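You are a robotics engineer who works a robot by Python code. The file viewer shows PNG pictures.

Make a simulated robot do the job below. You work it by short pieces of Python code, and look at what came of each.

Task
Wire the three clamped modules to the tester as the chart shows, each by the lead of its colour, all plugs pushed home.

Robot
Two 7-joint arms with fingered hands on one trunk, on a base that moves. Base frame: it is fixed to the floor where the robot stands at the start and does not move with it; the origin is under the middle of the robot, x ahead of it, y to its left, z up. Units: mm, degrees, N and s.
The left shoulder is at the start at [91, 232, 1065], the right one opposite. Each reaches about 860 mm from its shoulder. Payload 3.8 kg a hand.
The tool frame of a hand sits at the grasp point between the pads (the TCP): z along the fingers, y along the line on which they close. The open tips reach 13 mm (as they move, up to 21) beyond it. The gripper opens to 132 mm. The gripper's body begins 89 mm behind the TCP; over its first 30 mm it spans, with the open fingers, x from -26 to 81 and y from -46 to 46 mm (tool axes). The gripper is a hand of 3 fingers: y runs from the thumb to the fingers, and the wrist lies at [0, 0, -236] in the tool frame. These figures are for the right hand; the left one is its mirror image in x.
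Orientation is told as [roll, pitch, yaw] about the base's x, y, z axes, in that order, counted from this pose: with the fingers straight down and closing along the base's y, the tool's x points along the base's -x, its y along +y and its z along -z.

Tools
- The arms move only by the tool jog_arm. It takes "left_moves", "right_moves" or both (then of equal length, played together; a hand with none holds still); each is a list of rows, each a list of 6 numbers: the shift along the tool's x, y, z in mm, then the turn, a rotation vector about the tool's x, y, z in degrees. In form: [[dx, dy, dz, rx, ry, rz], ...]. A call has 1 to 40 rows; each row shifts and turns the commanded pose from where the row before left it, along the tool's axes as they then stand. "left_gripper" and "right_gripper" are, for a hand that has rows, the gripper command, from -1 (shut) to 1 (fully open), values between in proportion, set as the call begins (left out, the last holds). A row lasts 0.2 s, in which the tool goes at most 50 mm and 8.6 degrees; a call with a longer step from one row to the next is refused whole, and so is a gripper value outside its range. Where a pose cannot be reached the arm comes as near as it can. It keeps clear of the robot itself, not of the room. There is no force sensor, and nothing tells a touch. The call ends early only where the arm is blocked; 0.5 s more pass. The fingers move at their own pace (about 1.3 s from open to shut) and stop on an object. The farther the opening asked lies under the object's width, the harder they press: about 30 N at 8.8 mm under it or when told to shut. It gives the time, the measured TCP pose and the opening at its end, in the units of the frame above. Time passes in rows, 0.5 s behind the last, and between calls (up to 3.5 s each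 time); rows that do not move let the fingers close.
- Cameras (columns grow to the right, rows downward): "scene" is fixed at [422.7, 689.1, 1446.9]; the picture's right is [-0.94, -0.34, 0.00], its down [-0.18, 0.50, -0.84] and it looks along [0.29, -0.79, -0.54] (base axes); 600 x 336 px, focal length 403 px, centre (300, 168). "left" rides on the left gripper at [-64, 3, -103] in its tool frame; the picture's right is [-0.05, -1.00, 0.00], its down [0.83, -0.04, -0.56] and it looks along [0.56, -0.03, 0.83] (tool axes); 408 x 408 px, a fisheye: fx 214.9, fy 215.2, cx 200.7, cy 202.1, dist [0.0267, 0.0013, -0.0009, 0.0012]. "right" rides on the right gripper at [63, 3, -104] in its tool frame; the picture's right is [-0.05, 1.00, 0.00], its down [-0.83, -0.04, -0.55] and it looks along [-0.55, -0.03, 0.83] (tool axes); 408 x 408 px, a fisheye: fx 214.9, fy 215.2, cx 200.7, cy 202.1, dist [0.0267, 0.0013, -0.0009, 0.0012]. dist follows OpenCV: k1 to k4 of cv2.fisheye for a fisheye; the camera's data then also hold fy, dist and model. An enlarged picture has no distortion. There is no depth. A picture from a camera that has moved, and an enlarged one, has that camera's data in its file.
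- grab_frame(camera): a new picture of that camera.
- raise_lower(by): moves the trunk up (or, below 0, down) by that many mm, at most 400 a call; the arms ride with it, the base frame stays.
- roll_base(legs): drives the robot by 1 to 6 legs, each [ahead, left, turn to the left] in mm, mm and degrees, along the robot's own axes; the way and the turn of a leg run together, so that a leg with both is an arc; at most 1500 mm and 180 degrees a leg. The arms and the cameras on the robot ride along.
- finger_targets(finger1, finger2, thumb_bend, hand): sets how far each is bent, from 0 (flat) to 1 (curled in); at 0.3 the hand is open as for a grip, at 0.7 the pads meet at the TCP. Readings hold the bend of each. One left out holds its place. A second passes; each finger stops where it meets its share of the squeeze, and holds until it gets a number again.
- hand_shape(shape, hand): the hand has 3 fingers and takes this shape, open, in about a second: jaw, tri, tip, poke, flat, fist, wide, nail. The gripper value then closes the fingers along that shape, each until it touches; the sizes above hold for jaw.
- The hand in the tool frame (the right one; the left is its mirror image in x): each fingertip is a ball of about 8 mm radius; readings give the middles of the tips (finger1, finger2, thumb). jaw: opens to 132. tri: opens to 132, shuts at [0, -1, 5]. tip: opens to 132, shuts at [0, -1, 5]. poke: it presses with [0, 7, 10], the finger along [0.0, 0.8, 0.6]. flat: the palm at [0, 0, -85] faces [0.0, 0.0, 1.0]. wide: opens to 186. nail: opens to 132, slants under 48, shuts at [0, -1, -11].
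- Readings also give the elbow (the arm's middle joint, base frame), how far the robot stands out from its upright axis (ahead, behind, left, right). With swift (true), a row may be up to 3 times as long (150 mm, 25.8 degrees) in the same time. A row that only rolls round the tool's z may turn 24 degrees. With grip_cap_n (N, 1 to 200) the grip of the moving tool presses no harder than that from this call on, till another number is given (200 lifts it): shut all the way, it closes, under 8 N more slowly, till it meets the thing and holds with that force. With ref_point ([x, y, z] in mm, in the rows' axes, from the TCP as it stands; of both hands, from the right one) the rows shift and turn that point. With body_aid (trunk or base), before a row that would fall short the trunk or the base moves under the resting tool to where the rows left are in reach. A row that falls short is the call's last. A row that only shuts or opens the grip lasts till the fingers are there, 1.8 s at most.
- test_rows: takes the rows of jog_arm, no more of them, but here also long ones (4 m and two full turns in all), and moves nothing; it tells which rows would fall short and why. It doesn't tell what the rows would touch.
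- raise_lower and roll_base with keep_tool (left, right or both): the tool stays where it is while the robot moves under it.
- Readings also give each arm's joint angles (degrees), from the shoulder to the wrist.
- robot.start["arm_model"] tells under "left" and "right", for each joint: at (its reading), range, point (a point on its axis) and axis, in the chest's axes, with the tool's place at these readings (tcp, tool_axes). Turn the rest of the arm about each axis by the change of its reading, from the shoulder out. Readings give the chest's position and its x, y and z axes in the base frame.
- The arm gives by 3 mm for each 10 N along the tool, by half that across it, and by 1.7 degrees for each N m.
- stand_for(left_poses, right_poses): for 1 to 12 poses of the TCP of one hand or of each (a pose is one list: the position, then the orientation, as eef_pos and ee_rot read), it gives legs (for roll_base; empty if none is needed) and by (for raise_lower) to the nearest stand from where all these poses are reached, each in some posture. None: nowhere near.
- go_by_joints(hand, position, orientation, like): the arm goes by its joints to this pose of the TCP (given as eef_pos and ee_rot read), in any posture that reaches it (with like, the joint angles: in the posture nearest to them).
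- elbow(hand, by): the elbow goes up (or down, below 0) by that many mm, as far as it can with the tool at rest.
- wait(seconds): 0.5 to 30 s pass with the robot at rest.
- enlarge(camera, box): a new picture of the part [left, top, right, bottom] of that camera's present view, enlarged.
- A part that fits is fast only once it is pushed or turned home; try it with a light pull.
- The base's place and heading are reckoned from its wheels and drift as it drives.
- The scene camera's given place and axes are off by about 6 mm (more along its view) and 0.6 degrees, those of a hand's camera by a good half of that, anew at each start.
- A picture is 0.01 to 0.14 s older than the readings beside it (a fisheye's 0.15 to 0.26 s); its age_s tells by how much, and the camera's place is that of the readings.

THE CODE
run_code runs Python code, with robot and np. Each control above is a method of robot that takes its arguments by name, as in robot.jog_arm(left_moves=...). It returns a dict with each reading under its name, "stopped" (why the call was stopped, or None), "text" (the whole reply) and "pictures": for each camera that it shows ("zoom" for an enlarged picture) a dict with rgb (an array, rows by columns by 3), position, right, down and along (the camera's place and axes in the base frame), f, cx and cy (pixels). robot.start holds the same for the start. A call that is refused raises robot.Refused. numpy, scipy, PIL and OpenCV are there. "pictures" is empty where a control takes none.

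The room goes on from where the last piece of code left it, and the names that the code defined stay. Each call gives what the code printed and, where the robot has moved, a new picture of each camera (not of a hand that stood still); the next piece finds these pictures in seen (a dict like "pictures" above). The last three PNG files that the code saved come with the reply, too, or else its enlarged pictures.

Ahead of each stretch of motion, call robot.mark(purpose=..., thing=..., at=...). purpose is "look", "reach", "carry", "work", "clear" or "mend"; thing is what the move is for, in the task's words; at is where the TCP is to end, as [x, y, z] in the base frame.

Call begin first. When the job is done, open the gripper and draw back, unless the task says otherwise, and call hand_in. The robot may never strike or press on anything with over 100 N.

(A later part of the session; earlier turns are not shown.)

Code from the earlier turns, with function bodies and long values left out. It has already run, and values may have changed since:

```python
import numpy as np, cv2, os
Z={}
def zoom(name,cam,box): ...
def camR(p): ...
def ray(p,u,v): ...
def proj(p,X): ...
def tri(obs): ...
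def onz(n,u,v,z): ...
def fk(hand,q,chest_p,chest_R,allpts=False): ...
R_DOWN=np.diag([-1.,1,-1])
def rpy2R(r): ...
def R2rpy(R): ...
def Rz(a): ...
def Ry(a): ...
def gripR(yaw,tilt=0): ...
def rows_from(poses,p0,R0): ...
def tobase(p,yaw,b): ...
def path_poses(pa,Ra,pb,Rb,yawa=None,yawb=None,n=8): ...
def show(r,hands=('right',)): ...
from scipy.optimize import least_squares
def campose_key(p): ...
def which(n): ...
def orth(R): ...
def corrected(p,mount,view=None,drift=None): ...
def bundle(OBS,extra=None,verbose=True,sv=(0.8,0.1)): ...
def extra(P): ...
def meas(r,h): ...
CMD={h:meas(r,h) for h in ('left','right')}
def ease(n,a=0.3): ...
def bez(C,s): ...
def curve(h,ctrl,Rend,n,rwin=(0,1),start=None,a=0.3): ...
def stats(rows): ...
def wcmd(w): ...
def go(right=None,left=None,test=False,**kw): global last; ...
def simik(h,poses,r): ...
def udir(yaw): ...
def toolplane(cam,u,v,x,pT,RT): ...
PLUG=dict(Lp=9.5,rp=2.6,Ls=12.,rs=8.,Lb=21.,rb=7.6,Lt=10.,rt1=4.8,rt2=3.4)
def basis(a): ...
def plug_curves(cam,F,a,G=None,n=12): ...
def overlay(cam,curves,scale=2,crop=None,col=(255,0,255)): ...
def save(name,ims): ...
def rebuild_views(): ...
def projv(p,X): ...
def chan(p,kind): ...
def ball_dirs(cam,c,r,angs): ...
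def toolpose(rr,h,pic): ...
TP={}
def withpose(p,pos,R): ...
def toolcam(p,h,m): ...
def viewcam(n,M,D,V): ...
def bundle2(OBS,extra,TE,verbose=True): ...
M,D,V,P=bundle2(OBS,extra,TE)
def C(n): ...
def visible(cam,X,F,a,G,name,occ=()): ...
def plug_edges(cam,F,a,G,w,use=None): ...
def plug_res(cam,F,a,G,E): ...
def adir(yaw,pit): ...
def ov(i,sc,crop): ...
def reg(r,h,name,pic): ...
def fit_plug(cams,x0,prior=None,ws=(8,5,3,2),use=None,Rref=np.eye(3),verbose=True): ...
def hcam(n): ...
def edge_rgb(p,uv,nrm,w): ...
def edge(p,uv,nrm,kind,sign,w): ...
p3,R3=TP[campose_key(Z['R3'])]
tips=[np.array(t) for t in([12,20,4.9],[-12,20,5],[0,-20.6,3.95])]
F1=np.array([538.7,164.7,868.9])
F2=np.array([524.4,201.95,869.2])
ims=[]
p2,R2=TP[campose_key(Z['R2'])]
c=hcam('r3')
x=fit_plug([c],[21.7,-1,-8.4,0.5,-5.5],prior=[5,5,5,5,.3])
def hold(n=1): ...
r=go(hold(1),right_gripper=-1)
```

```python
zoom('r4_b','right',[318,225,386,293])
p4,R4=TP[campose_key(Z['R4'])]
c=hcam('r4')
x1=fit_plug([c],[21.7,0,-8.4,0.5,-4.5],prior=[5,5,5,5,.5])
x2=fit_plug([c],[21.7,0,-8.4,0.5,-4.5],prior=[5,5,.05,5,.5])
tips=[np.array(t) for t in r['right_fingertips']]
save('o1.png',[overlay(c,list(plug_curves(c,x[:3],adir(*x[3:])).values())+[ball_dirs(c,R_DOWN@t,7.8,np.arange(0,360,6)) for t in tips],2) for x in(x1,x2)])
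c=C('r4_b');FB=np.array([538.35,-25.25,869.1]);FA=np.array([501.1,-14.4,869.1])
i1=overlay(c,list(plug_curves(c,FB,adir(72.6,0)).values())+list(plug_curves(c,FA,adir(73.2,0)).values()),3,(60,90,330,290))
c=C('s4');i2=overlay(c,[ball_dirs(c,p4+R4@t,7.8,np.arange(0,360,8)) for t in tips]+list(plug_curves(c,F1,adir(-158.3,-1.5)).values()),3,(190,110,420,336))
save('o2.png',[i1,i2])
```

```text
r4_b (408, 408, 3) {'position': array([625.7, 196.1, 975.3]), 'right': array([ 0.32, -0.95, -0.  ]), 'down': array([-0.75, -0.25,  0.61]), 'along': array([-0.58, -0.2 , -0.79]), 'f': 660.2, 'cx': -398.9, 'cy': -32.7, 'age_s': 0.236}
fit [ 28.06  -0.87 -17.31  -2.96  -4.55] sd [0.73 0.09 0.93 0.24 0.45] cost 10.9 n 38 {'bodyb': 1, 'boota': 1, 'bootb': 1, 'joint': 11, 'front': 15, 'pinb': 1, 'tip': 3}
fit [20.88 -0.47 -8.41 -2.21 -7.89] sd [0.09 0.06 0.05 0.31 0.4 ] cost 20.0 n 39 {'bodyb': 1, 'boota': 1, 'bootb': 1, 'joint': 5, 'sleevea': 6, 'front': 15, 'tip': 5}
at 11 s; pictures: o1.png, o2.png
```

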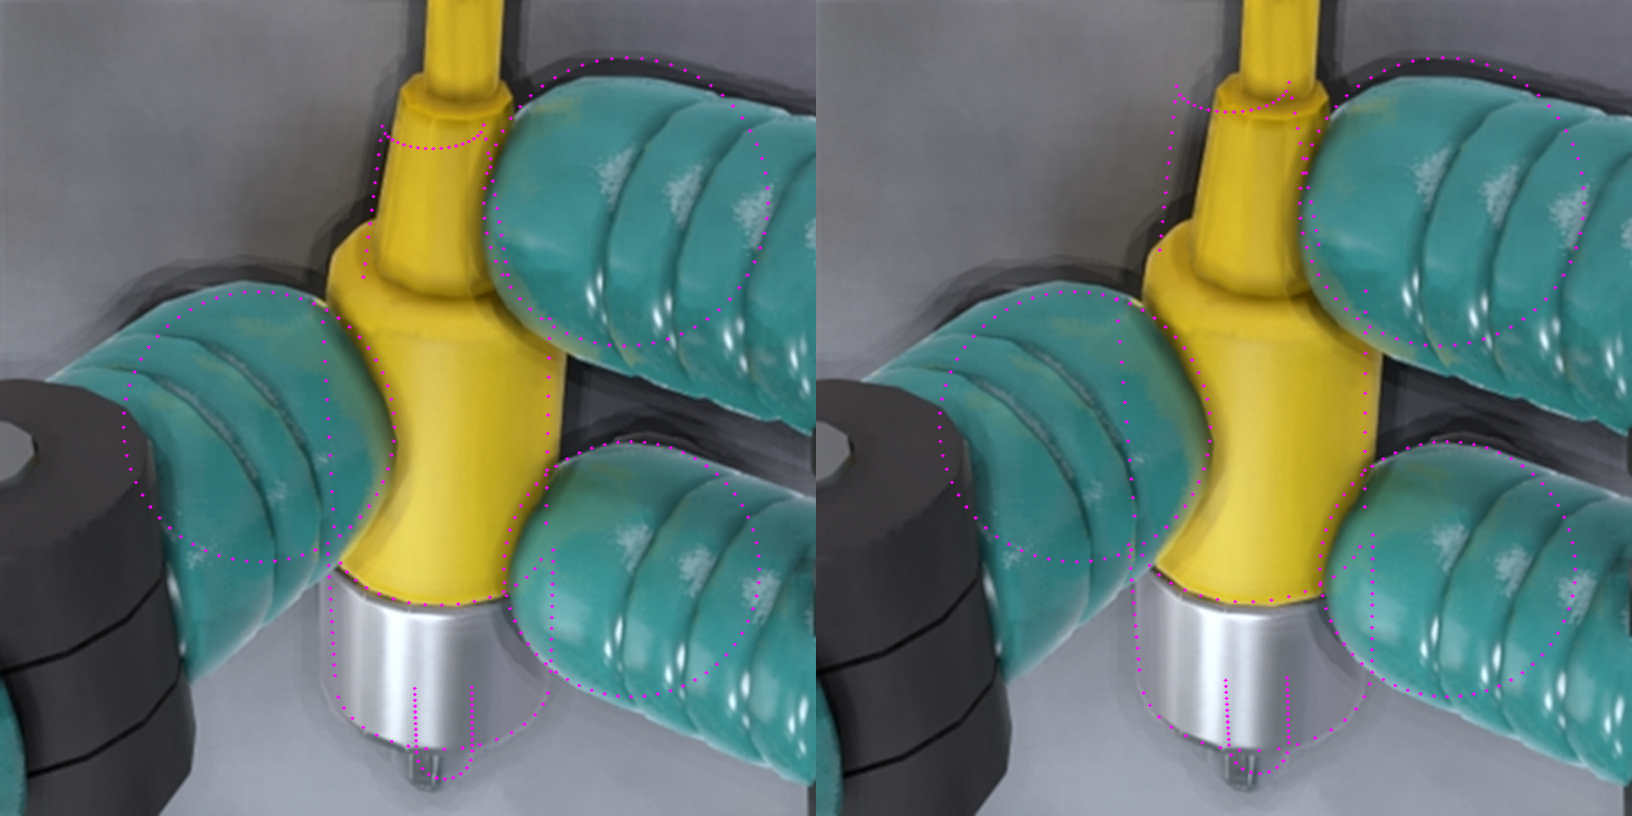

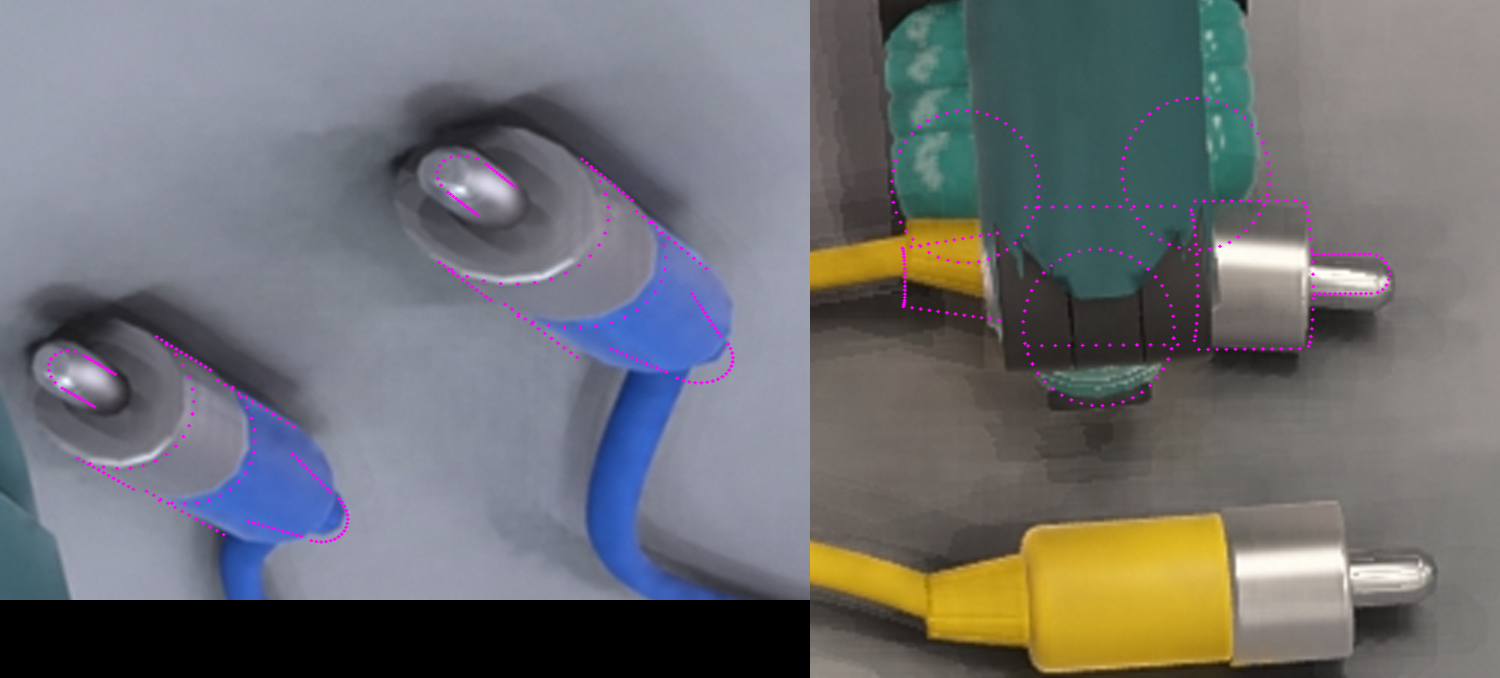

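```python
PLUG['rp']=2.45
robot.mark(purpose='carry',thing='yellow lead, first plug to CH 4',at=[735,39,917])
p,R=CMD['right']
pr=curve('right',[p+[0,0,30]],R,5,a=0.45);pr+=[pr[-1]]
r=go(pr)
print(reg(r,'right','R5',robot.grab_frame(camera='right')['pictures']['right'])[0])
zoom('r5','right',[155,148,230,223])
zoom('s5','scene',[275,235,375,291])
zoom('l5','left',[15,120,83,188])
```

```text
{'right_moves': (6, np.float64(8.6), np.float64(0.0))}
t 12.1 stopped None
right [559.5, 172.5, 905.6] [-0.2, -4.1, -158.4] w 9.5 | fk [560.04 171.51 905.09] [  -0.12   -4.08 -158.28]
  tips [[12.6, 12.0, 4.7], [-11.9, 11.9, 5.3], [0.1, -9.5, 3.8]] bend [0.68, 0.68, 0.68]
  q [145.8, 46.1, -98.2, 109.4, 119.6, -74.1, 153.1] elbow [528.7, -105.9, 1217.8]
chest [205.7, 178.8, 1049.0] base [155.6, 179.5, -0.2]
  meas-cmd right [-0.53  0.2  -0.06] [ 0.11  0.14 -0.15]
[559.7  171.95 905.75]
r5 (408, 408, 3) {'position': array([ 626.1,  194.6, 1005.8]), 'right': array([ 0.32, -0.95, -0.  ]), 'down': array([-0.75, -0.25,  0.61]), 'along': array([-0.58, -0.2 , -0.79]), 'f': 1135.3, 'cx': 249.3, 'cy': 295.1, 'age_s': 0.232}
s5 (336, 600, 3) {'position': array([ 422.7,  689.1, 1446.9]), 'right': array([-0.94, -0.34,  0.  ]), 'down': array([-0.18,  0.5 , -0.84]), 'along': array([ 0.29, -0.79, -0.54]), 'f': 2415.8, 'cx': 150.0, 'cy': -402.0, 'age_s': 0.092}
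l5 (408, 408, 3) {'position': array([ 762.3,  455.4, 1046.2]), 'right': array([ 1.  ,  0.07, -0.03]), 'down': array([ 0.05, -0.36,  0.93]), 'along': array([ 0.06, -0.93, -0.36]), 'f': 677.0, 'cx': 817.3, 'cy': 408.8, 'age_s': 0.18}
at 12 s; pictures: scene, right, 105_zoom.png, 106_zoom.png, 107_zoom.png
```

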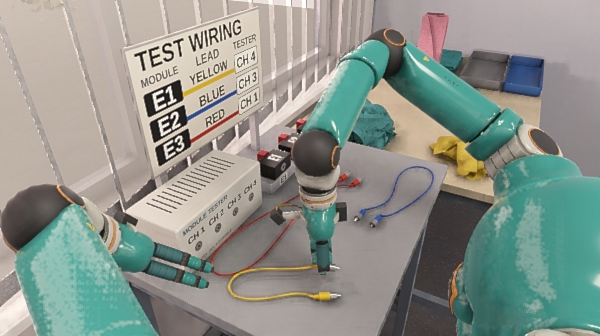

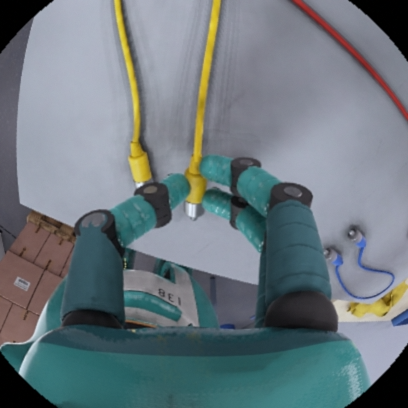

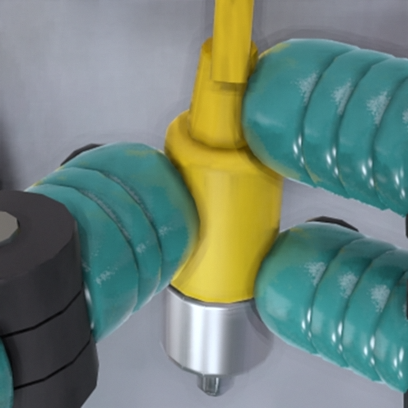

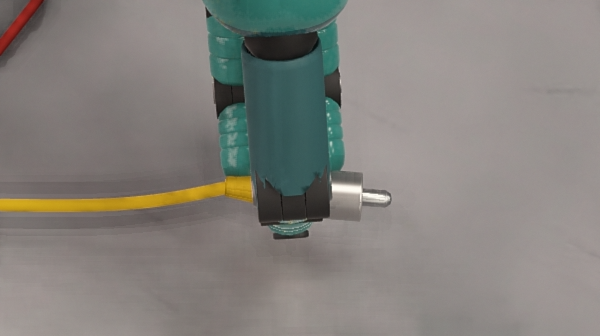

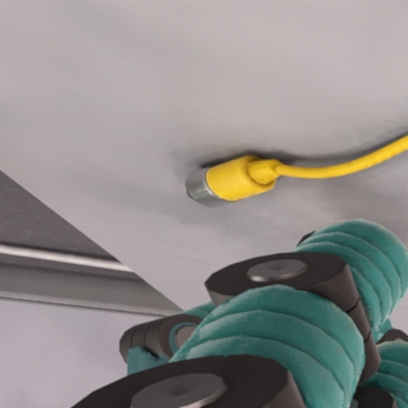

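```python
def inH(n,pose):
    """any camera, expressed in frame H of the right hand at pose"""
    c=C(n);p,R=pose;Q=R@R_DOWN;return withpose(c,Q.T@(c['position']-p),Q.T@camR(c))
pose5=TP[campose_key(Z['R5'])]
cams=[hcam('r5'),inH('s5',pose5)]
X,e=tri([(cams[0],211,384),(cams[1],384,198.5)]);print('tip centre',X,e)
Xb,e=tri([(cams[0],229,50),(cams[1],226,188)]);print('boot end',Xb,e)
d=X-Xb;print(np.linalg.norm(d),np.degrees(np.arctan2(d[1],d[0])),np.degrees(np.arcsin(d[2]/np.linalg.norm(d))))
a=d/np.linalg.norm(d)
xh=fit_plug(cams,list(X-6.55*a)+[np.degrees(np.arctan2(d[1],d[0])),np.degrees(np.arcsin(a[2]))],ws=(5,3,2),prior=[2,2,2,3,3])
save('o1.png',[overlay(cams[0],list(plug_curves(cams[0],xh[:3],adir(*xh[3:])).values()),2),overlay(cams[1],list(plug_curves(cams[1],xh[:3],adir(*xh[3:])).values()),4,(200,130,410,260))])
```

```text
tip centre [29.44 -2.48 -9.52] [0.4, 0.4]
boot end [-18.87   3.03  -5.85] [0.3, 0.3]
48.761481408211985 -6.5090426471039375 -4.318146754008999
fit [22.37 -1.16 -9.6  -6.08 -5.98] sd [0.07 0.06 0.1  0.12 0.27] cost 16.2 n 108 {'bodya': 1, 'bodyb': 6, 'boota': 10, 'bootb': 2, 'joint': 11, 'sleeveb': 1, 'front': 10, 'tip': 3}
at 12 s; pictures: o1.png
```

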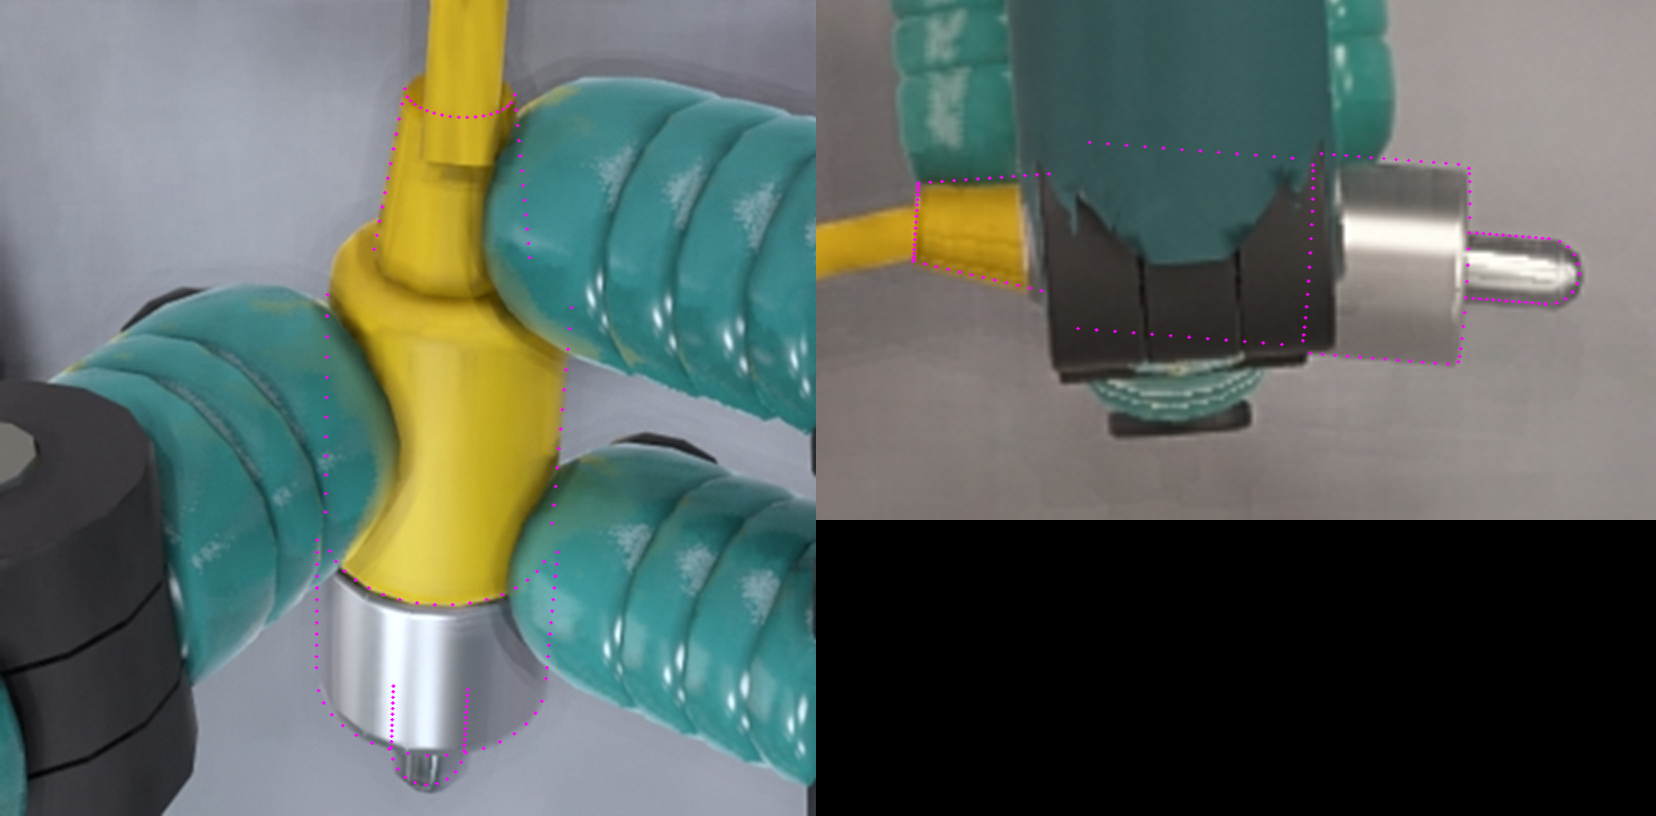

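```python
SY=-8.3;AS=udir(SY);SL=udir(SY+90);UP=np.array([0,0,1.])
def plug_pose(Fw,xh,axis_yaw=SY,axis_pit=0):
    """hand pose that puts the held plug's sleeve front at Fw with its axis at the given yaw and pitch"""
    ah=adir(xh[3],xh[4]);aw=adir(axis_yaw,axis_pit)
    s=least_squares(lambda v:gripR(*v)@R_DOWN@ah-aw,[axis_yaw-xh[3],-xh[4]+axis_pit]);R=gripR(*s.x)
    return np.array(Fw)-R@R_DOWN@np.array(xh[:3]),R
xh=np.array([22.6,-1.5,-9.4,-6.2,-5.0])
pe,Re=plug_pose(P['CH4']-16*AS,xh);print(pe,R2rpy(Re))
p,R=CMD['right']
pr=curve('right',[p+[15,-10,45],pe-90*AS+[0,0,10],pe],Re,25,(0,0.9));pr+=[pr[-1]]*2
t=go(pr,test=True)
if 'every row' in t['text']:
    r=go(pr)
    print(reg(r,'right','R6',robot.grab_frame(camera='right')['pictures']['right'])[0])
    zoom('r6','right',[155,165,230,240])
    zoom('s6','scene',[215,165,315,221])
    zoom('l6','left',[155,180,223,248])
```

```text
[732.71  38.01 918.76] [ 0.   -5.03 -2.12]
{'right_moves': (27, np.float64(11.7), np.float64(7.7))}
every row is in reach
right fingertips at the last pose, as now bent (base frame): [[722.0, 51.0, 913.0], [746.0, 50.0, 915.0], [733.0, 29.0, 916.0]]
{'right_moves': (27, np.float64(11.7), np.float64(7.7))}
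t 17.6 stopped None
right [733.2, 38.4, 920.2] [-0.3, -5.1, -2.1] w 9.5 | fk [732.4   38.66 921.25] [-0.19 -5.24 -2.09]
  tips [[12.6, 12.0, 4.7], [-11.9, 11.9, 5.3], [0.1, -9.5, 3.8]] bend [0.68, 0.68, 0.68]
  q [127.1, 59.9, -82.8, 90.4, 100.6, -88.1, -30.0] elbow [532.1, -198.6, 1144.4]
chest [205.2, 180.2, 1051.2] base [155.6, 179.5, -0.2]
  meas-cmd right [0.09 0.51 1.97] [-0.25 -0.13  0.01]
[731.91  38.35 920.72]
r6 (408, 408, 3) {'position': array([ 658.2,   44.2, 1018.5]), 'right': array([0.09, 1.  , 0.  ]), 'down': array([ 0.78, -0.07,  0.63]), 'along': array([ 0.63, -0.06, -0.78]), 'f': 1144.6, 'cx': 249.3, 'cy': 201.4, 'age_s': 0.206}
s6 (336, 600, 3) {'position': array([ 422.7,  689.1, 1446.9]), 'right': array([-0.94, -0.34,  0.  ]), 'down': array([-0.18,  0.5 , -0.84]), 'along': array([ 0.29, -0.79, -0.54]), 'f': 2415.8, 'cx': 510.0, 'cy': 18.0, 'age_s': 0.115}
l6 (408, 408, 3) {'position': array([ 762.3,  455.5, 1046.1]), 'right': array([ 1.  ,  0.07, -0.03]), 'down': array([ 0.05, -0.36,  0.93]), 'along': array([ 0.06, -0.93, -0.36]), 'f': 1259.1, 'cx': 275.0, 'cy': 131.4, 'age_s': 0.175}
at 19 s; pictures: scene, right, 112_zoom.png, 113_zoom.png, 114_zoom.png
```

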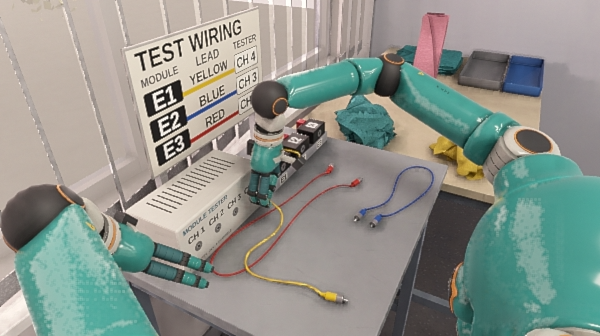

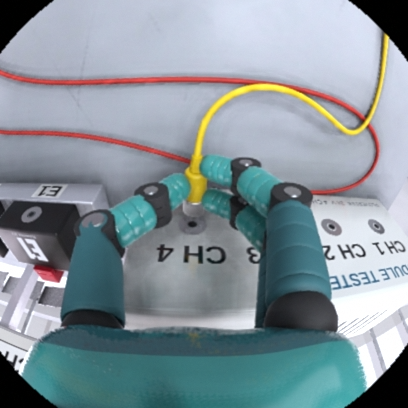

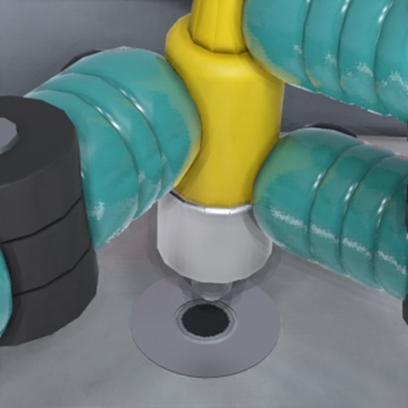

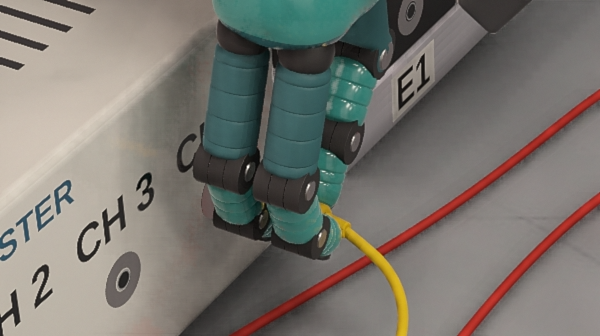

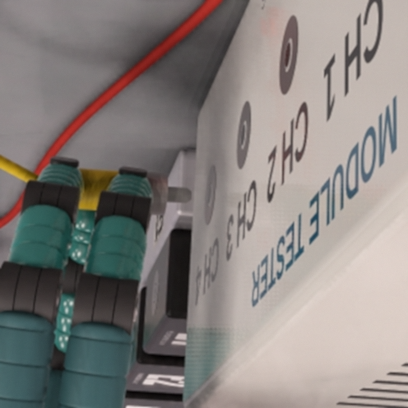

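```python
def up(n,box,sc,gain=True):
    im=Z[n]['rgb'][box[1]:box[3],box[0]:box[2]].astype(float)
    if gain: lo,hi=np.percentile(im,[0.5,99.5]);im=np.clip((im-lo)/(hi-lo)*255,0,255)
    return cv2.resize(im.astype(np.uint8),None,fx=sc,fy=sc,interpolation=cv2.INTER_CUBIC)
KL=campose_key(Z['L2'])
def C(n):
    if which(n)=='left':
        k=campose_key(Z[n])
        if k not in TP and np.linalg.norm(np.array(k)-KL)<3: TP[k]=TP[KL];V[k]=V[KL]
    return viewcam(n,M,D,V)
def circ(c,r,n=36,a0=0,a1=360):
    t=np.radians(np.linspace(a0,a1,n,endpoint=False));return c+r*(np.outer(np.cos(t),SL)+np.outer(np.sin(t),UP))
def fit_disc(cam,c0,rad=None,ws=(10,5,3),free=(1,1,1),angs=(0,360),r0=9.5,verbose=True):
    x=np.r_[np.zeros(3),rad or r0];B=np.array([AS,SL,UP])
    for w in ws:
        cc=c0+x[:3]@B;X=circ(cc,x[3],48,*angs);uv=projv(cam,X);tg=projv(cam,circ(cc,x[3],48,angs[0]+1,angs[1]+1))-uv;nr=np.c_[tg[:,1],-tg[:,0]];nr/=np.linalg.norm(nr,axis=1)[:,None]
        e,st=edge_rgb(cam,uv,nr,w);ok=st>2.5
        f=lambda x:np.r_[x[:3]/[10 if k else .01 for k in free],(x[3]-(rad or r0))/(.001 if rad else 2),((projv(cam,circ(c0+x[:3]@B,x[3],48,*angs))-e)*nr).sum(1)[ok]*3]
        s=least_squares(f,x,loss='cauchy');x=s.x
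    if verbose: print('disc',x,'cost',round(s.cost,1),'n',ok.sum())
    return c0+x[:3]@B,x[3]
cr=C('r6');cl=C('l6')
hr,rad=fit_disc(cr,P['CH4'],free=(0,1,1));hl,_=fit_disc(cl,P['CH4'],rad,ws=(6,4,2),free=(1,0,1))
print(projv(cr,hr),projv(cl,hl))
pose6=TP[campose_key(Z['R6'])];Q=pose6[1]@R_DOWN;Fw=pose6[0]+Q@xh[:3];aw=Q@adir(*xh[3:])
def ovl(cam,curves,sc,crop):
    q=dict(cam);im=cam['rgb'].astype(float);lo,hi=np.percentile(im[crop[1]:crop[3],crop[0]:crop[2]],[.5,99.5]);q['rgb']=np.clip((im-lo)/(hi-lo)*255,0,255).astype(np.uint8);return overlay(q,curves,sc,crop)
save('o1.png',[ovl(cr,[circ(hr,rad),circ(hr,3)]+list(plug_curves(cr,Fw,aw).values()),4,(115,190,295,390)),ovl(cl,[circ(hl,rad)]+list(plug_curves(cl,Fw,aw).values()),8,(130,145,230,245))])
save('o2.png',[up('r6',(115,190,295,390),4),up('l6',(130,145,230,245),8)])
```

```text
Traceback (most recent call last):
  File "code34", line 22, in <module>
    cr=C('r6');cl=C('l6')
  File "code34", line 10, in C
    return viewcam(n,M,D,V)
  File "code22", line 4, in viewcam
    k=campose_key(p);pt,Rt=TP[k];v=V.get(k,np.zeros(6))
                           ~~^^^
KeyError: (np.float64(658.2), np.float64(44.2), np.float64(1018.5))
at 19 s; pictures: none, as the robot has not moved
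```

```python
r=robot.wait(seconds=0.5);last=r;show(r)
def snap(i,rb=(155,165,230,240),lb=None,sb=None,quiet=True):
    out=[]
    for nm,cam,b in(('r','right',rb),('l','left',lb),('s','scene',sb)):
        if b is not None: Z[f'{nm}{i}']=robot.enlarge(camera=cam,box=[int(v) for v in b])['pictures']['zoom']
    k=f'r{i}';TP[campose_key(Z[k])]=toolpose(last,'right',Z[k]);print('pose',TP[campose_key(Z[k])][0],R2rpy(TP[campose_key(Z[k])][1]),'cam',Z[k]['position']);return TP[campose_key(Z[k])]
pose6=snap(6,lb=[155,180,223,248])
cr=C('r6');cl=C('l6')
hr,rad=fit_disc(cr,P['CH4'],ws=(20,10,5,3),free=(0,1,1));hl,_=fit_disc(cl,P['CH4'],rad,ws=(6,4,2),free=(1,0,1))
print(projv(cr,hr),projv(cl,hl))
Q=pose6[1]@R_DOWN;Fw=pose6[0]+Q@xh[:3];aw=Q@adir(*xh[3:])
def ovl(cam,curves,sc,crop):
    q=dict(cam);im=cam['rgb'].astype(float);lo,hi=np.percentile(im[crop[1]:crop[3],crop[0]:crop[2]],[.5,99.5]);q['rgb']=np.clip((im-lo)/(hi-lo)*255,0,255).astype(np.uint8);return overlay(q,curves,sc,crop)
save('o1.png',[ovl(cr,[circ(hr,rad),circ(hr,3)]+list(plug_curves(cr,Fw,aw).values()),4,(115,190,295,390)),ovl(cl,[circ(hl,rad)]+list(plug_curves(cl,Fw,aw).values()),8,(130,145,230,245))])
save('o2.png',[up('r6',(115,190,295,390),4),up('l6',(130,145,230,245),8)])
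```

```text
t 22.4 stopped None
right [733.1, 38.3, 920.1] [-0.3, -5.1, -2.1] w 9.5 | fk [732.4   38.66 921.25] [-0.19 -5.24 -2.09]
  tips [[12.6, 12.0, 4.7], [-11.9, 11.9, 5.3], [0.1, -9.5, 3.8]] bend [0.68, 0.68, 0.68]
  q [127.1, 59.9, -82.8, 90.4, 100.6, -88.1, -30.0] elbow [528.4, -197.7, 1144.0]
chest [205.2, 180.2, 1051.2] base [155.6, 179.5, -0.2]
pose [731.84  38.32 920.65] [-0.26 -5.15 -2.09] cam [ 658.1   44.1 1018.5]
disc [-0.   -0.3  -1.2  10.71] cost 6.2 n 35
disc [ 0.36  0.   -0.5  10.71] cost 21.4 n 48
[[205.63 322.11]] [[210.38 195.12]]
at 22 s; pictures: scene, o1.png, o2.png
```

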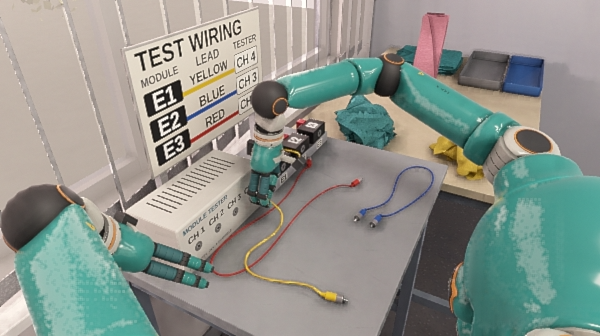

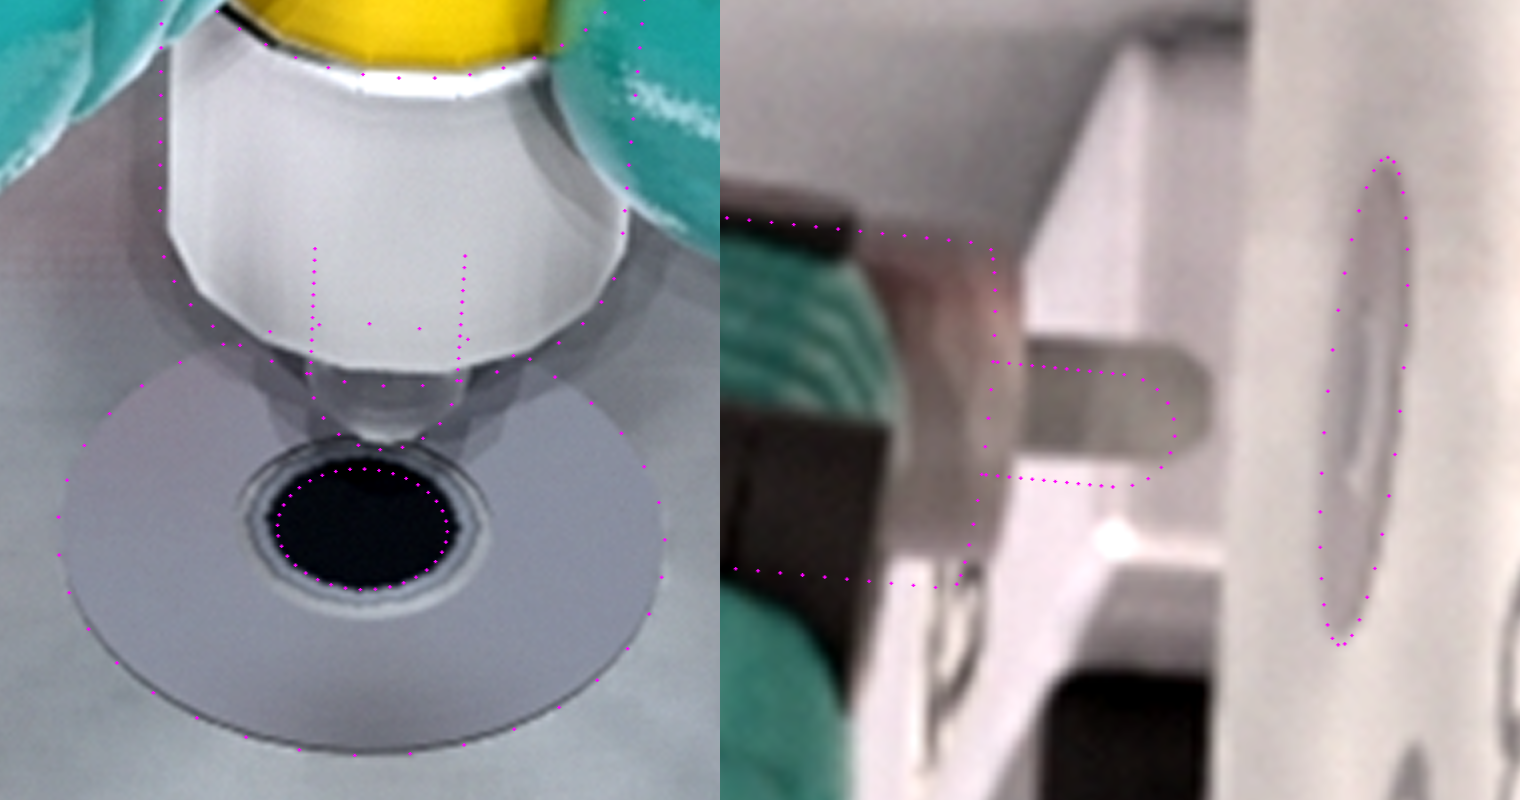

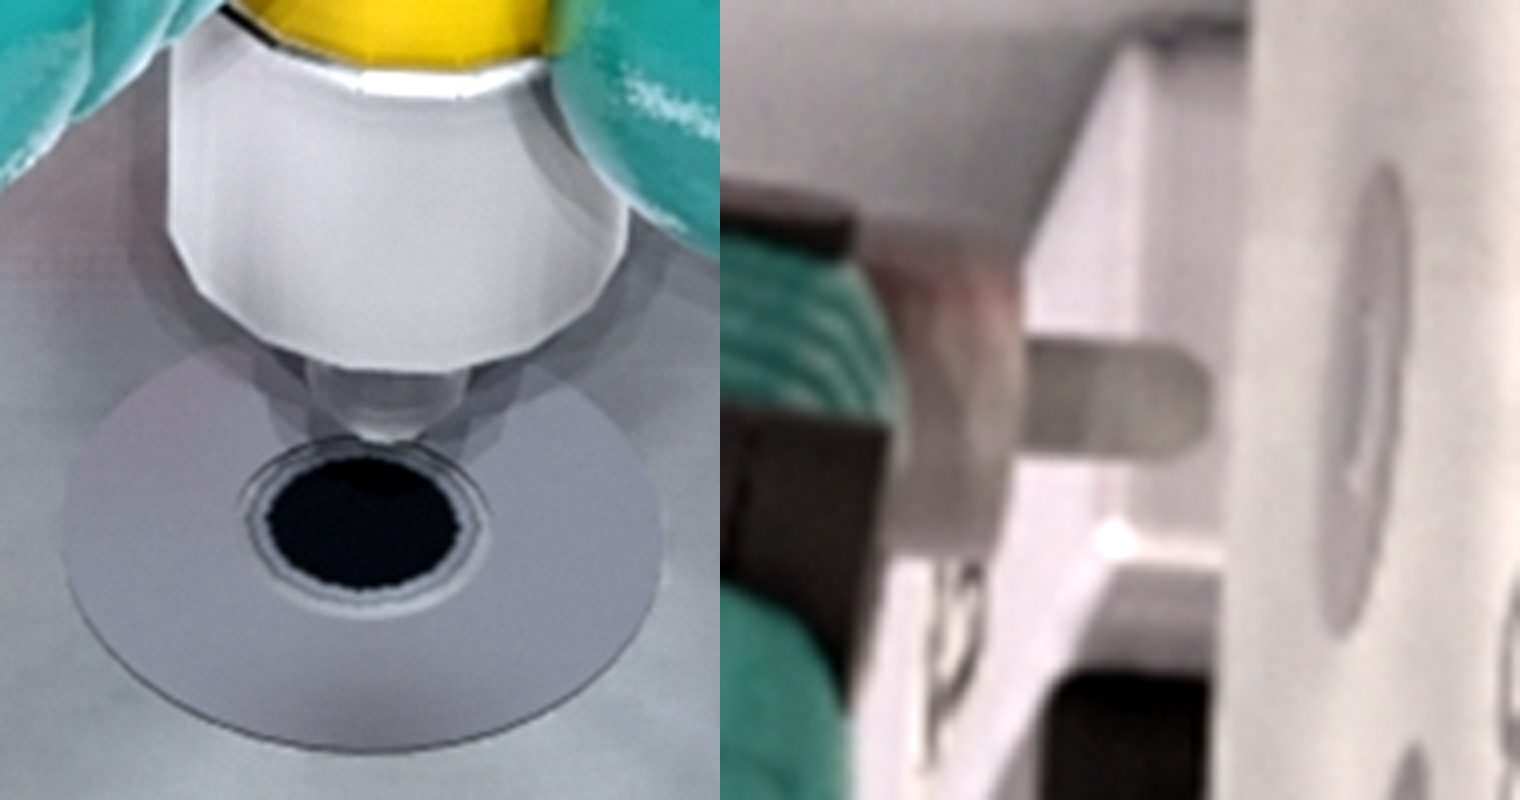

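```python
BS=np.array([AS,SL,UP])
T6,e=tri([(cr,211.75,281.5),(cl,184.5,195.5)]);H6,e2=tri([(cr,205.7,321.5),(cl,210.5,195.0)])
print(T6,e,H6,e2,'pin centre - hole (along,left,up)',BS@(T6-H6))
print('tip in H',Q.T@(T6-pose6[0]),'expected',xh[:3]+6.55*adir(*xh[3:]))
print('axis dir in left picture',projv(cl,T6)-projv(cl,T6-10*AS),' for 3 deg up',projv(cl,T6)-projv(cl,T6-10*adir(SY,3)))
zoom('s6_red','scene',[280,140,380,196])
```

```text
[762.96  34.86 911.79] [0.3, 0.3] [771.95  32.98 910.42] [0.4, 0.4] pin centre - hole (along,left,up) [-9.16  0.56  1.37]
tip in H [ 30.31  -2.27 -11.64] expected [29.09 -2.2  -9.97]
axis dir in left picture [[28.53  2.71]]  for 3 deg up [[28.4   4.14]]
s6_red (336, 600, 3) {'position': array([ 422.7,  689.1, 1446.9]), 'right': array([-0.94, -0.34,  0.  ]), 'down': array([-0.18,  0.5 , -0.84]), 'along': array([ 0.29, -0.79, -0.54]), 'f': 2415.8, 'cx': 120.0, 'cy': 168.0, 'age_s': 0.107}
at 22 s; pictures: 120_zoom.png
```

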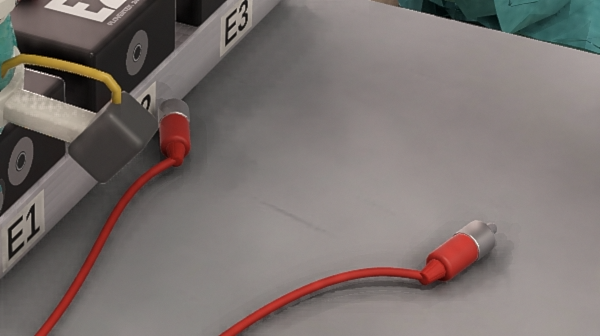

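```python
def step(d,n=3,nh=2,R=None,**kw):
    p,R0=CMD['right'];pr=curve('right',[p+np.array(d,float)@BS],R0 if R is None else R,n,a=0.45);pr+=[pr[-1]]*nh
    return go(pr,**kw)
r=step([4.5,-0.56,-1.37],2,2)
pose7=snap(7,lb=[155,180,223,248])
cr=C('r7');cl=C('l7')
hr,rad=fit_disc(cr,P['CH4'],ws=(20,10,5,3),free=(0,1,1),r0=10.7);hl,_=fit_disc(cl,P['CH4'],rad,ws=(6,4,2),free=(1,0,1))
print(projv(cr,hr),projv(cl,hl))
save('o2.png',[up('r7',(115,190,295,390),4),up('l7',(130,145,230,245),8)])
```

```text
{'right_moves': (4, np.float64(2.4), np.float64(0.0))}
t 23.3 stopped None
right [737.1, 37.1, 918.1] [-0.3, -5.1, -2.1] w 9.5 | fk [736.49  37.09 918.9 ] [-0.23 -5.18 -2.06]
  tips [[12.6, 12.0, 4.7], [-11.9, 11.9, 5.3], [0.1, -9.5, 3.8]] bend [0.68, 0.68, 0.68]
  q [126.8, 59.6, -82.9, 89.4, 100.4, -88.0, -30.8] elbow [532.7, -195.7, 1141.3]
chest [205.2, 180.2, 1051.2] base [155.6, 179.5, -0.2]
  meas-cmd right [-0.29  0.28  1.11] [-0.27 -0.1   0.02]
pose [736.89  37.06 918.59] [-0.28 -5.13 -2.08] cam [ 665.2   43.1 1016.7]
disc [-0.   -0.16 -0.59 10.64] cost 14.1 n 33
disc [ 0.41  0.   -0.58 10.64] cost 23.3 n 46
[[211.14 309.31]] [[210.51 194.93]]
at 23 s; pictures: scene, right, o2.png
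```

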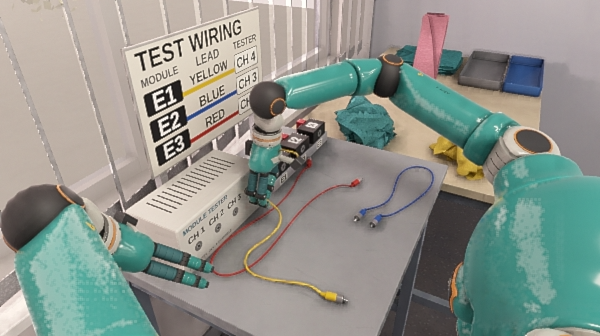

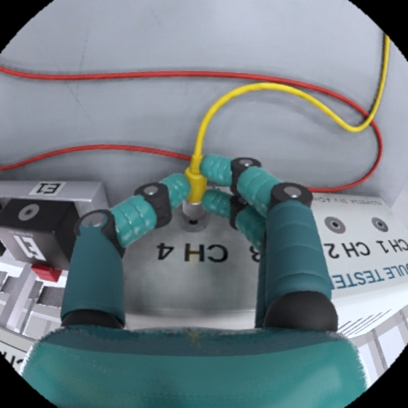

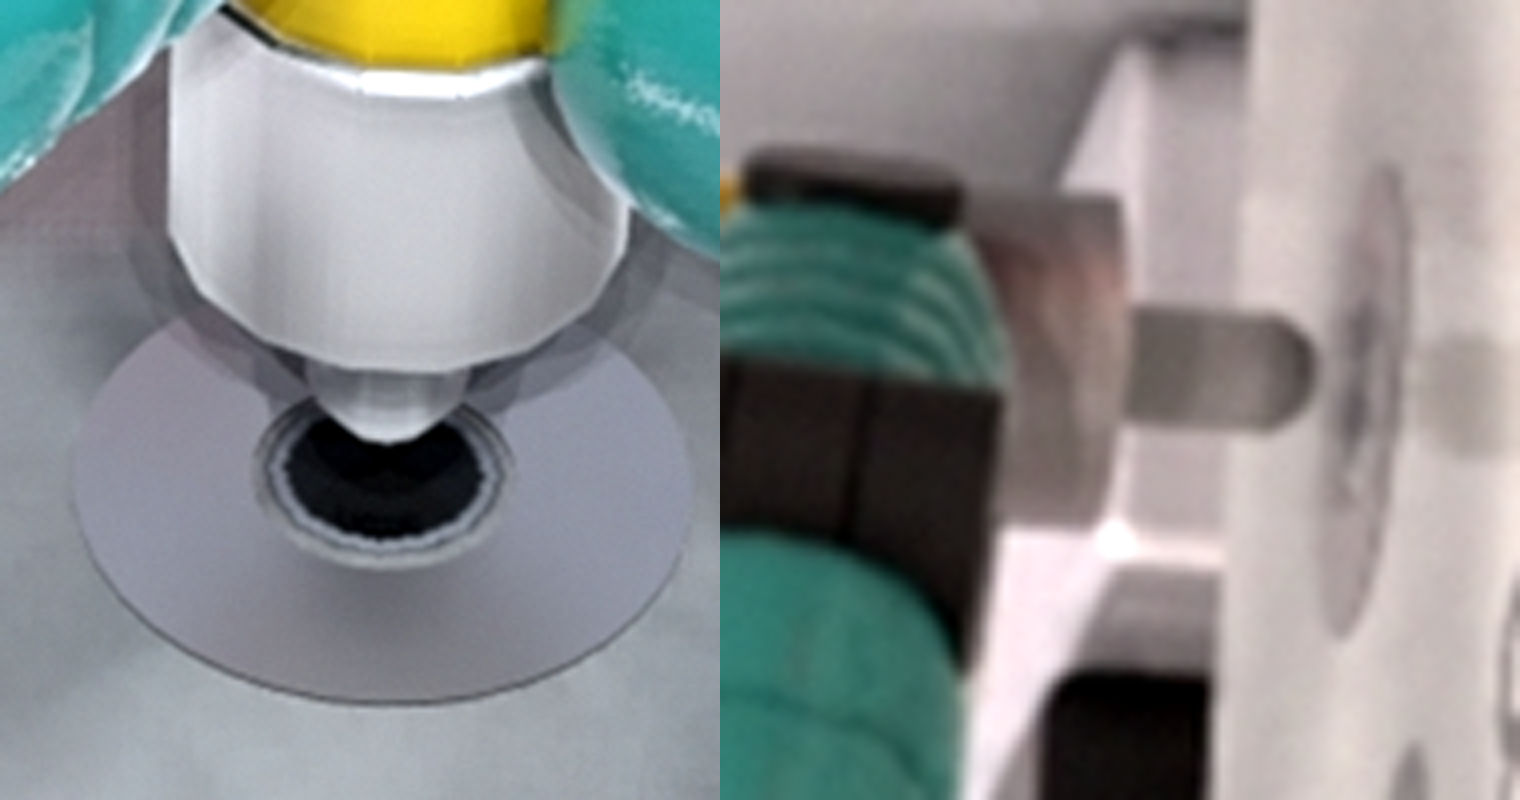

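```python
T7,e=tri([(cr,211.75,281.5),(cl,197.25,191.75)]);H7,e2=tri([(cr,211.1,309),(cl,210.5,195.0)]);o=BS@(T7-H7);print(o,e,e2)
def push(o,over=2.0,corr=None,n=5):
    p,R=CMD['right'];L=-o[0]+6.55+over;c=np.array([0,-o[1],-o[2]]) if corr is None else np.array(corr,float)
    pr=[(p+(np.array([L*(i+1)/n,0,0])+c)@BS,R) for i in range(n)];pr+=[pr[-1]]*2
    robot.mark(purpose='work',thing=THING,at=[float(v) for v in pr[-1][0]])
    return go(pr)
THING='yellow lead, plug into CH 4'
r=push(o,corr=[0,-o[1],0.5])
pose8=snap(8,lb=[155,180,223,248])
print('moved',BS@(pose8[0]-pose7[0]))
save('o2.png',[up('r8',(100,0,310,390),2),up('l8',(130,145,230,245),8)])
```

```text
[-4.65 -0.08 -0.67] [0.1, 0.1] [0.2, 0.2]
{'right_moves': (7, np.float64(2.7), np.float64(0.0))}
t 24.8 stopped None
right [747.0, 36.0, 918.1] [-0.3, -4.9, -1.9] w 9.5 | fk [747.61  35.68 918.46] [-0.29 -4.85 -2.04]
  tips [[12.6, 12.0, 4.7], [-11.9, 11.9, 5.3], [-0.3, -10.1, 0.8]] bend [0.68, 0.68, 0.68]
  q [127.3, 58.4, -84.0, 85.9, 101.0, -87.9, -33.2] elbow [531.9, -189.8, 1144.7]
chest [205.2, 180.5, 1050.6] base [155.6, 179.5, -0.2]
  meas-cmd right [-2.85  0.86  0.39] [-0.29  0.16  0.13]
pose [746.73  35.76 918.21] [-0.29 -4.89 -1.98] cam [ 674.1   41.6 1016.3]
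moved [ 9.92  0.14 -0.38]
at 25 s; pictures: scene, right, o2.png
```

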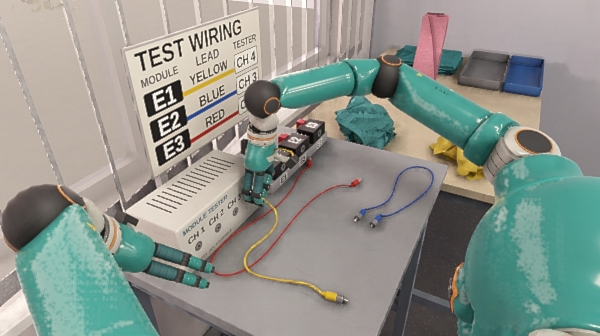

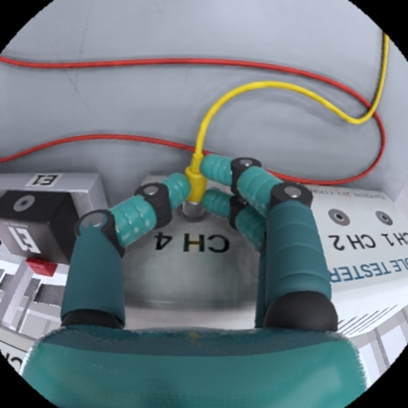

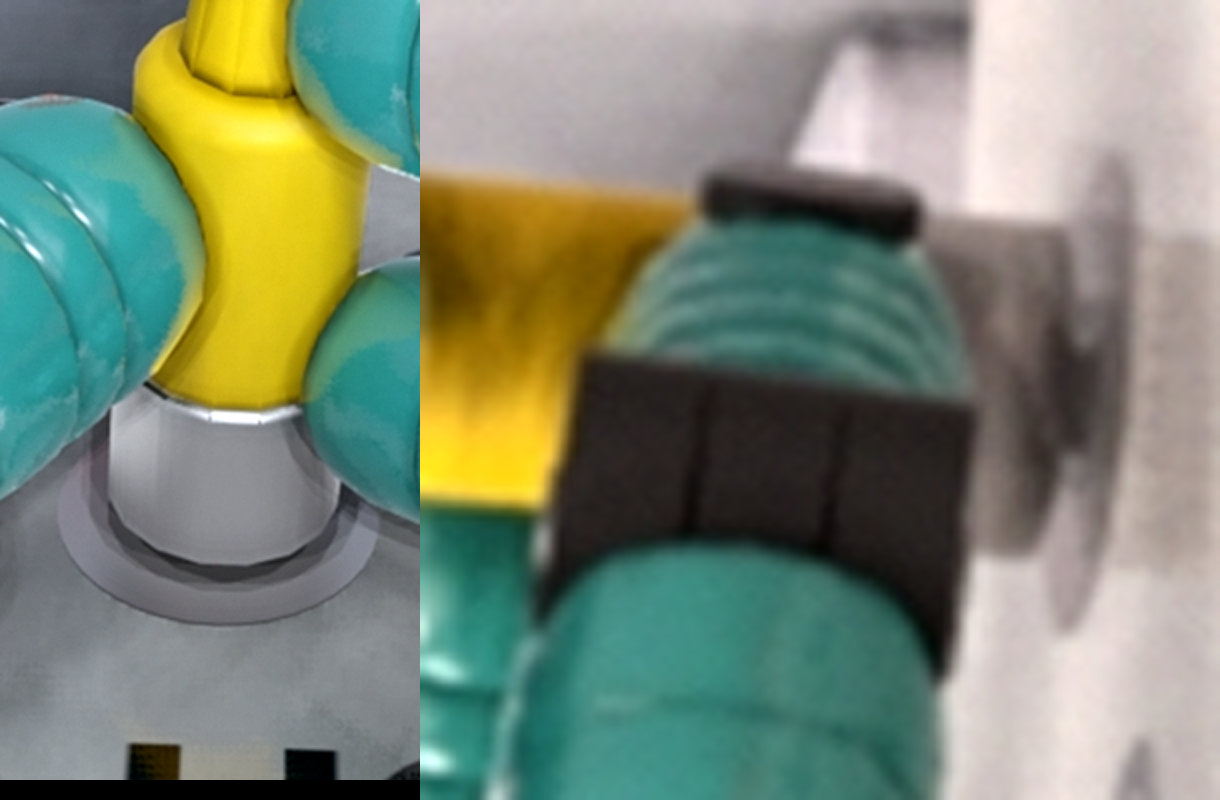

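```python
r=step([3.5,0,0],2,2)
pose9=snap(9,lb=[155,180,223,248])
print('moved',BS@(pose9[0]-pose7[0]))
save('o2.png',[up('r9',(100,0,310,390),2),up('l9',(130,145,230,245),8)])
```

```text
{'right_moves': (4, np.float64(1.8), np.float64(0.0))}
t 25.7 stopped None
right [747.3, 36.1, 917.8] [-0.3, -4.8, -2.0] w 9.5 | fk [749.01  36.03 918.87] [-0.33 -4.83 -1.94]
  tips [[12.6, 12.0, 4.7], [-11.9, 11.9, 5.3], [-0.3, -10.1, 0.8]] bend [0.68, 0.68, 0.68]
  q [127.3, 58.1, -84.0, 85.3, 101.0, -88.0, -33.6] elbow [534.8, -187.6, 1142.5]
chest [204.8, 180.5, 1050.7] base [155.6, 179.5, -0.2]
  meas-cmd right [-5.47  1.6   0.46] [-0.3   0.23  0.13]
pose [747.72  36.01 918.56] [-0.32 -4.82 -1.97] cam [ 675.5   41.9 1017.3]
moved [10.87  0.52 -0.03]
at 26 s; pictures: scene, o2.png
```

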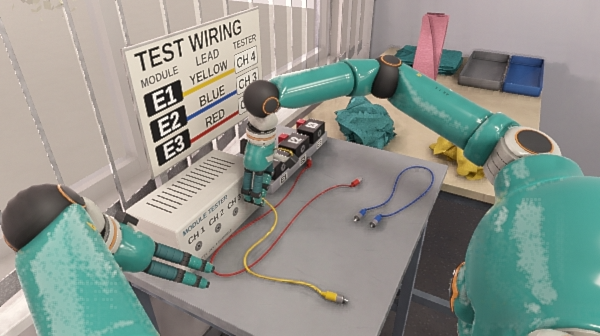

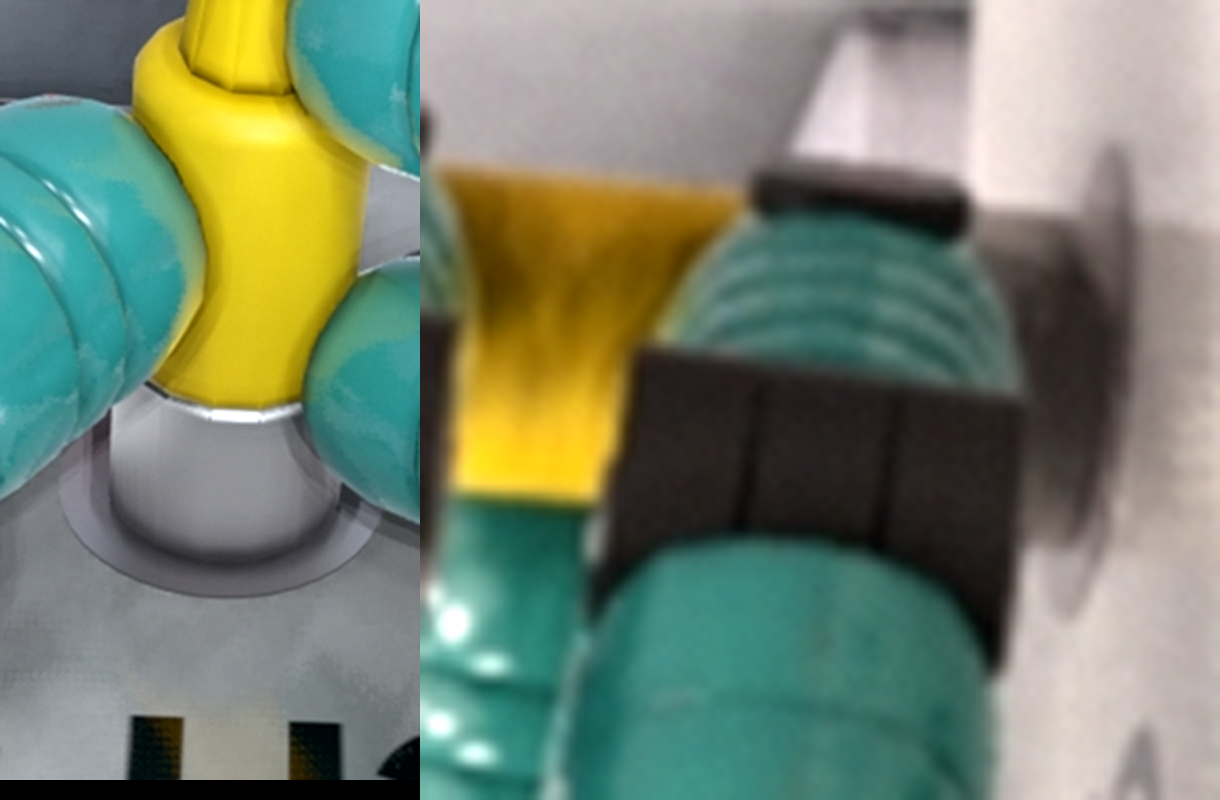

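```python
r=step([-5.5,0,0],2,2)
pose10=snap(10,lb=[155,180,223,248])
print('moved',BS@(pose10[0]-pose7[0]))
save('o2.png',[up('r10',(100,0,310,390),2),up('l10',(130,145,230,245),8)])
```

```text
{'right_moves': (4, np.float64(2.8), np.float64(0.0))}
t 27.0 stopped None
right [748.1, 36.3, 918.7] [0.3, -5.0, -2.1] w 9.5 | fk [746.69  36.76 918.26] [ 0.19 -5.04 -2.1 ]
  tips [[12.6, 12.0, 4.7], [-11.9, 11.9, 5.3], [-0.3, -10.1, 0.8]] bend [0.68, 0.68, 0.68]
  q [127.2, 58.7, -83.7, 86.2, 101.0, -87.6, -33.1] elbow [532.2, -189.9, 1145.7]
chest [204.3, 181.0, 1049.8] base [155.7, 179.5, -0.2]
  meas-cmd right [-0.78  1.26  0.6 ] [0.25 0.   0.05]
pose [747.52  36.18 918.54] [ 0.24 -5.05 -2.12] cam [ 676.    40.7 1016.7]
moved [10.65  0.67 -0.05]
at 27 s; pictures: scene, o2.png
```

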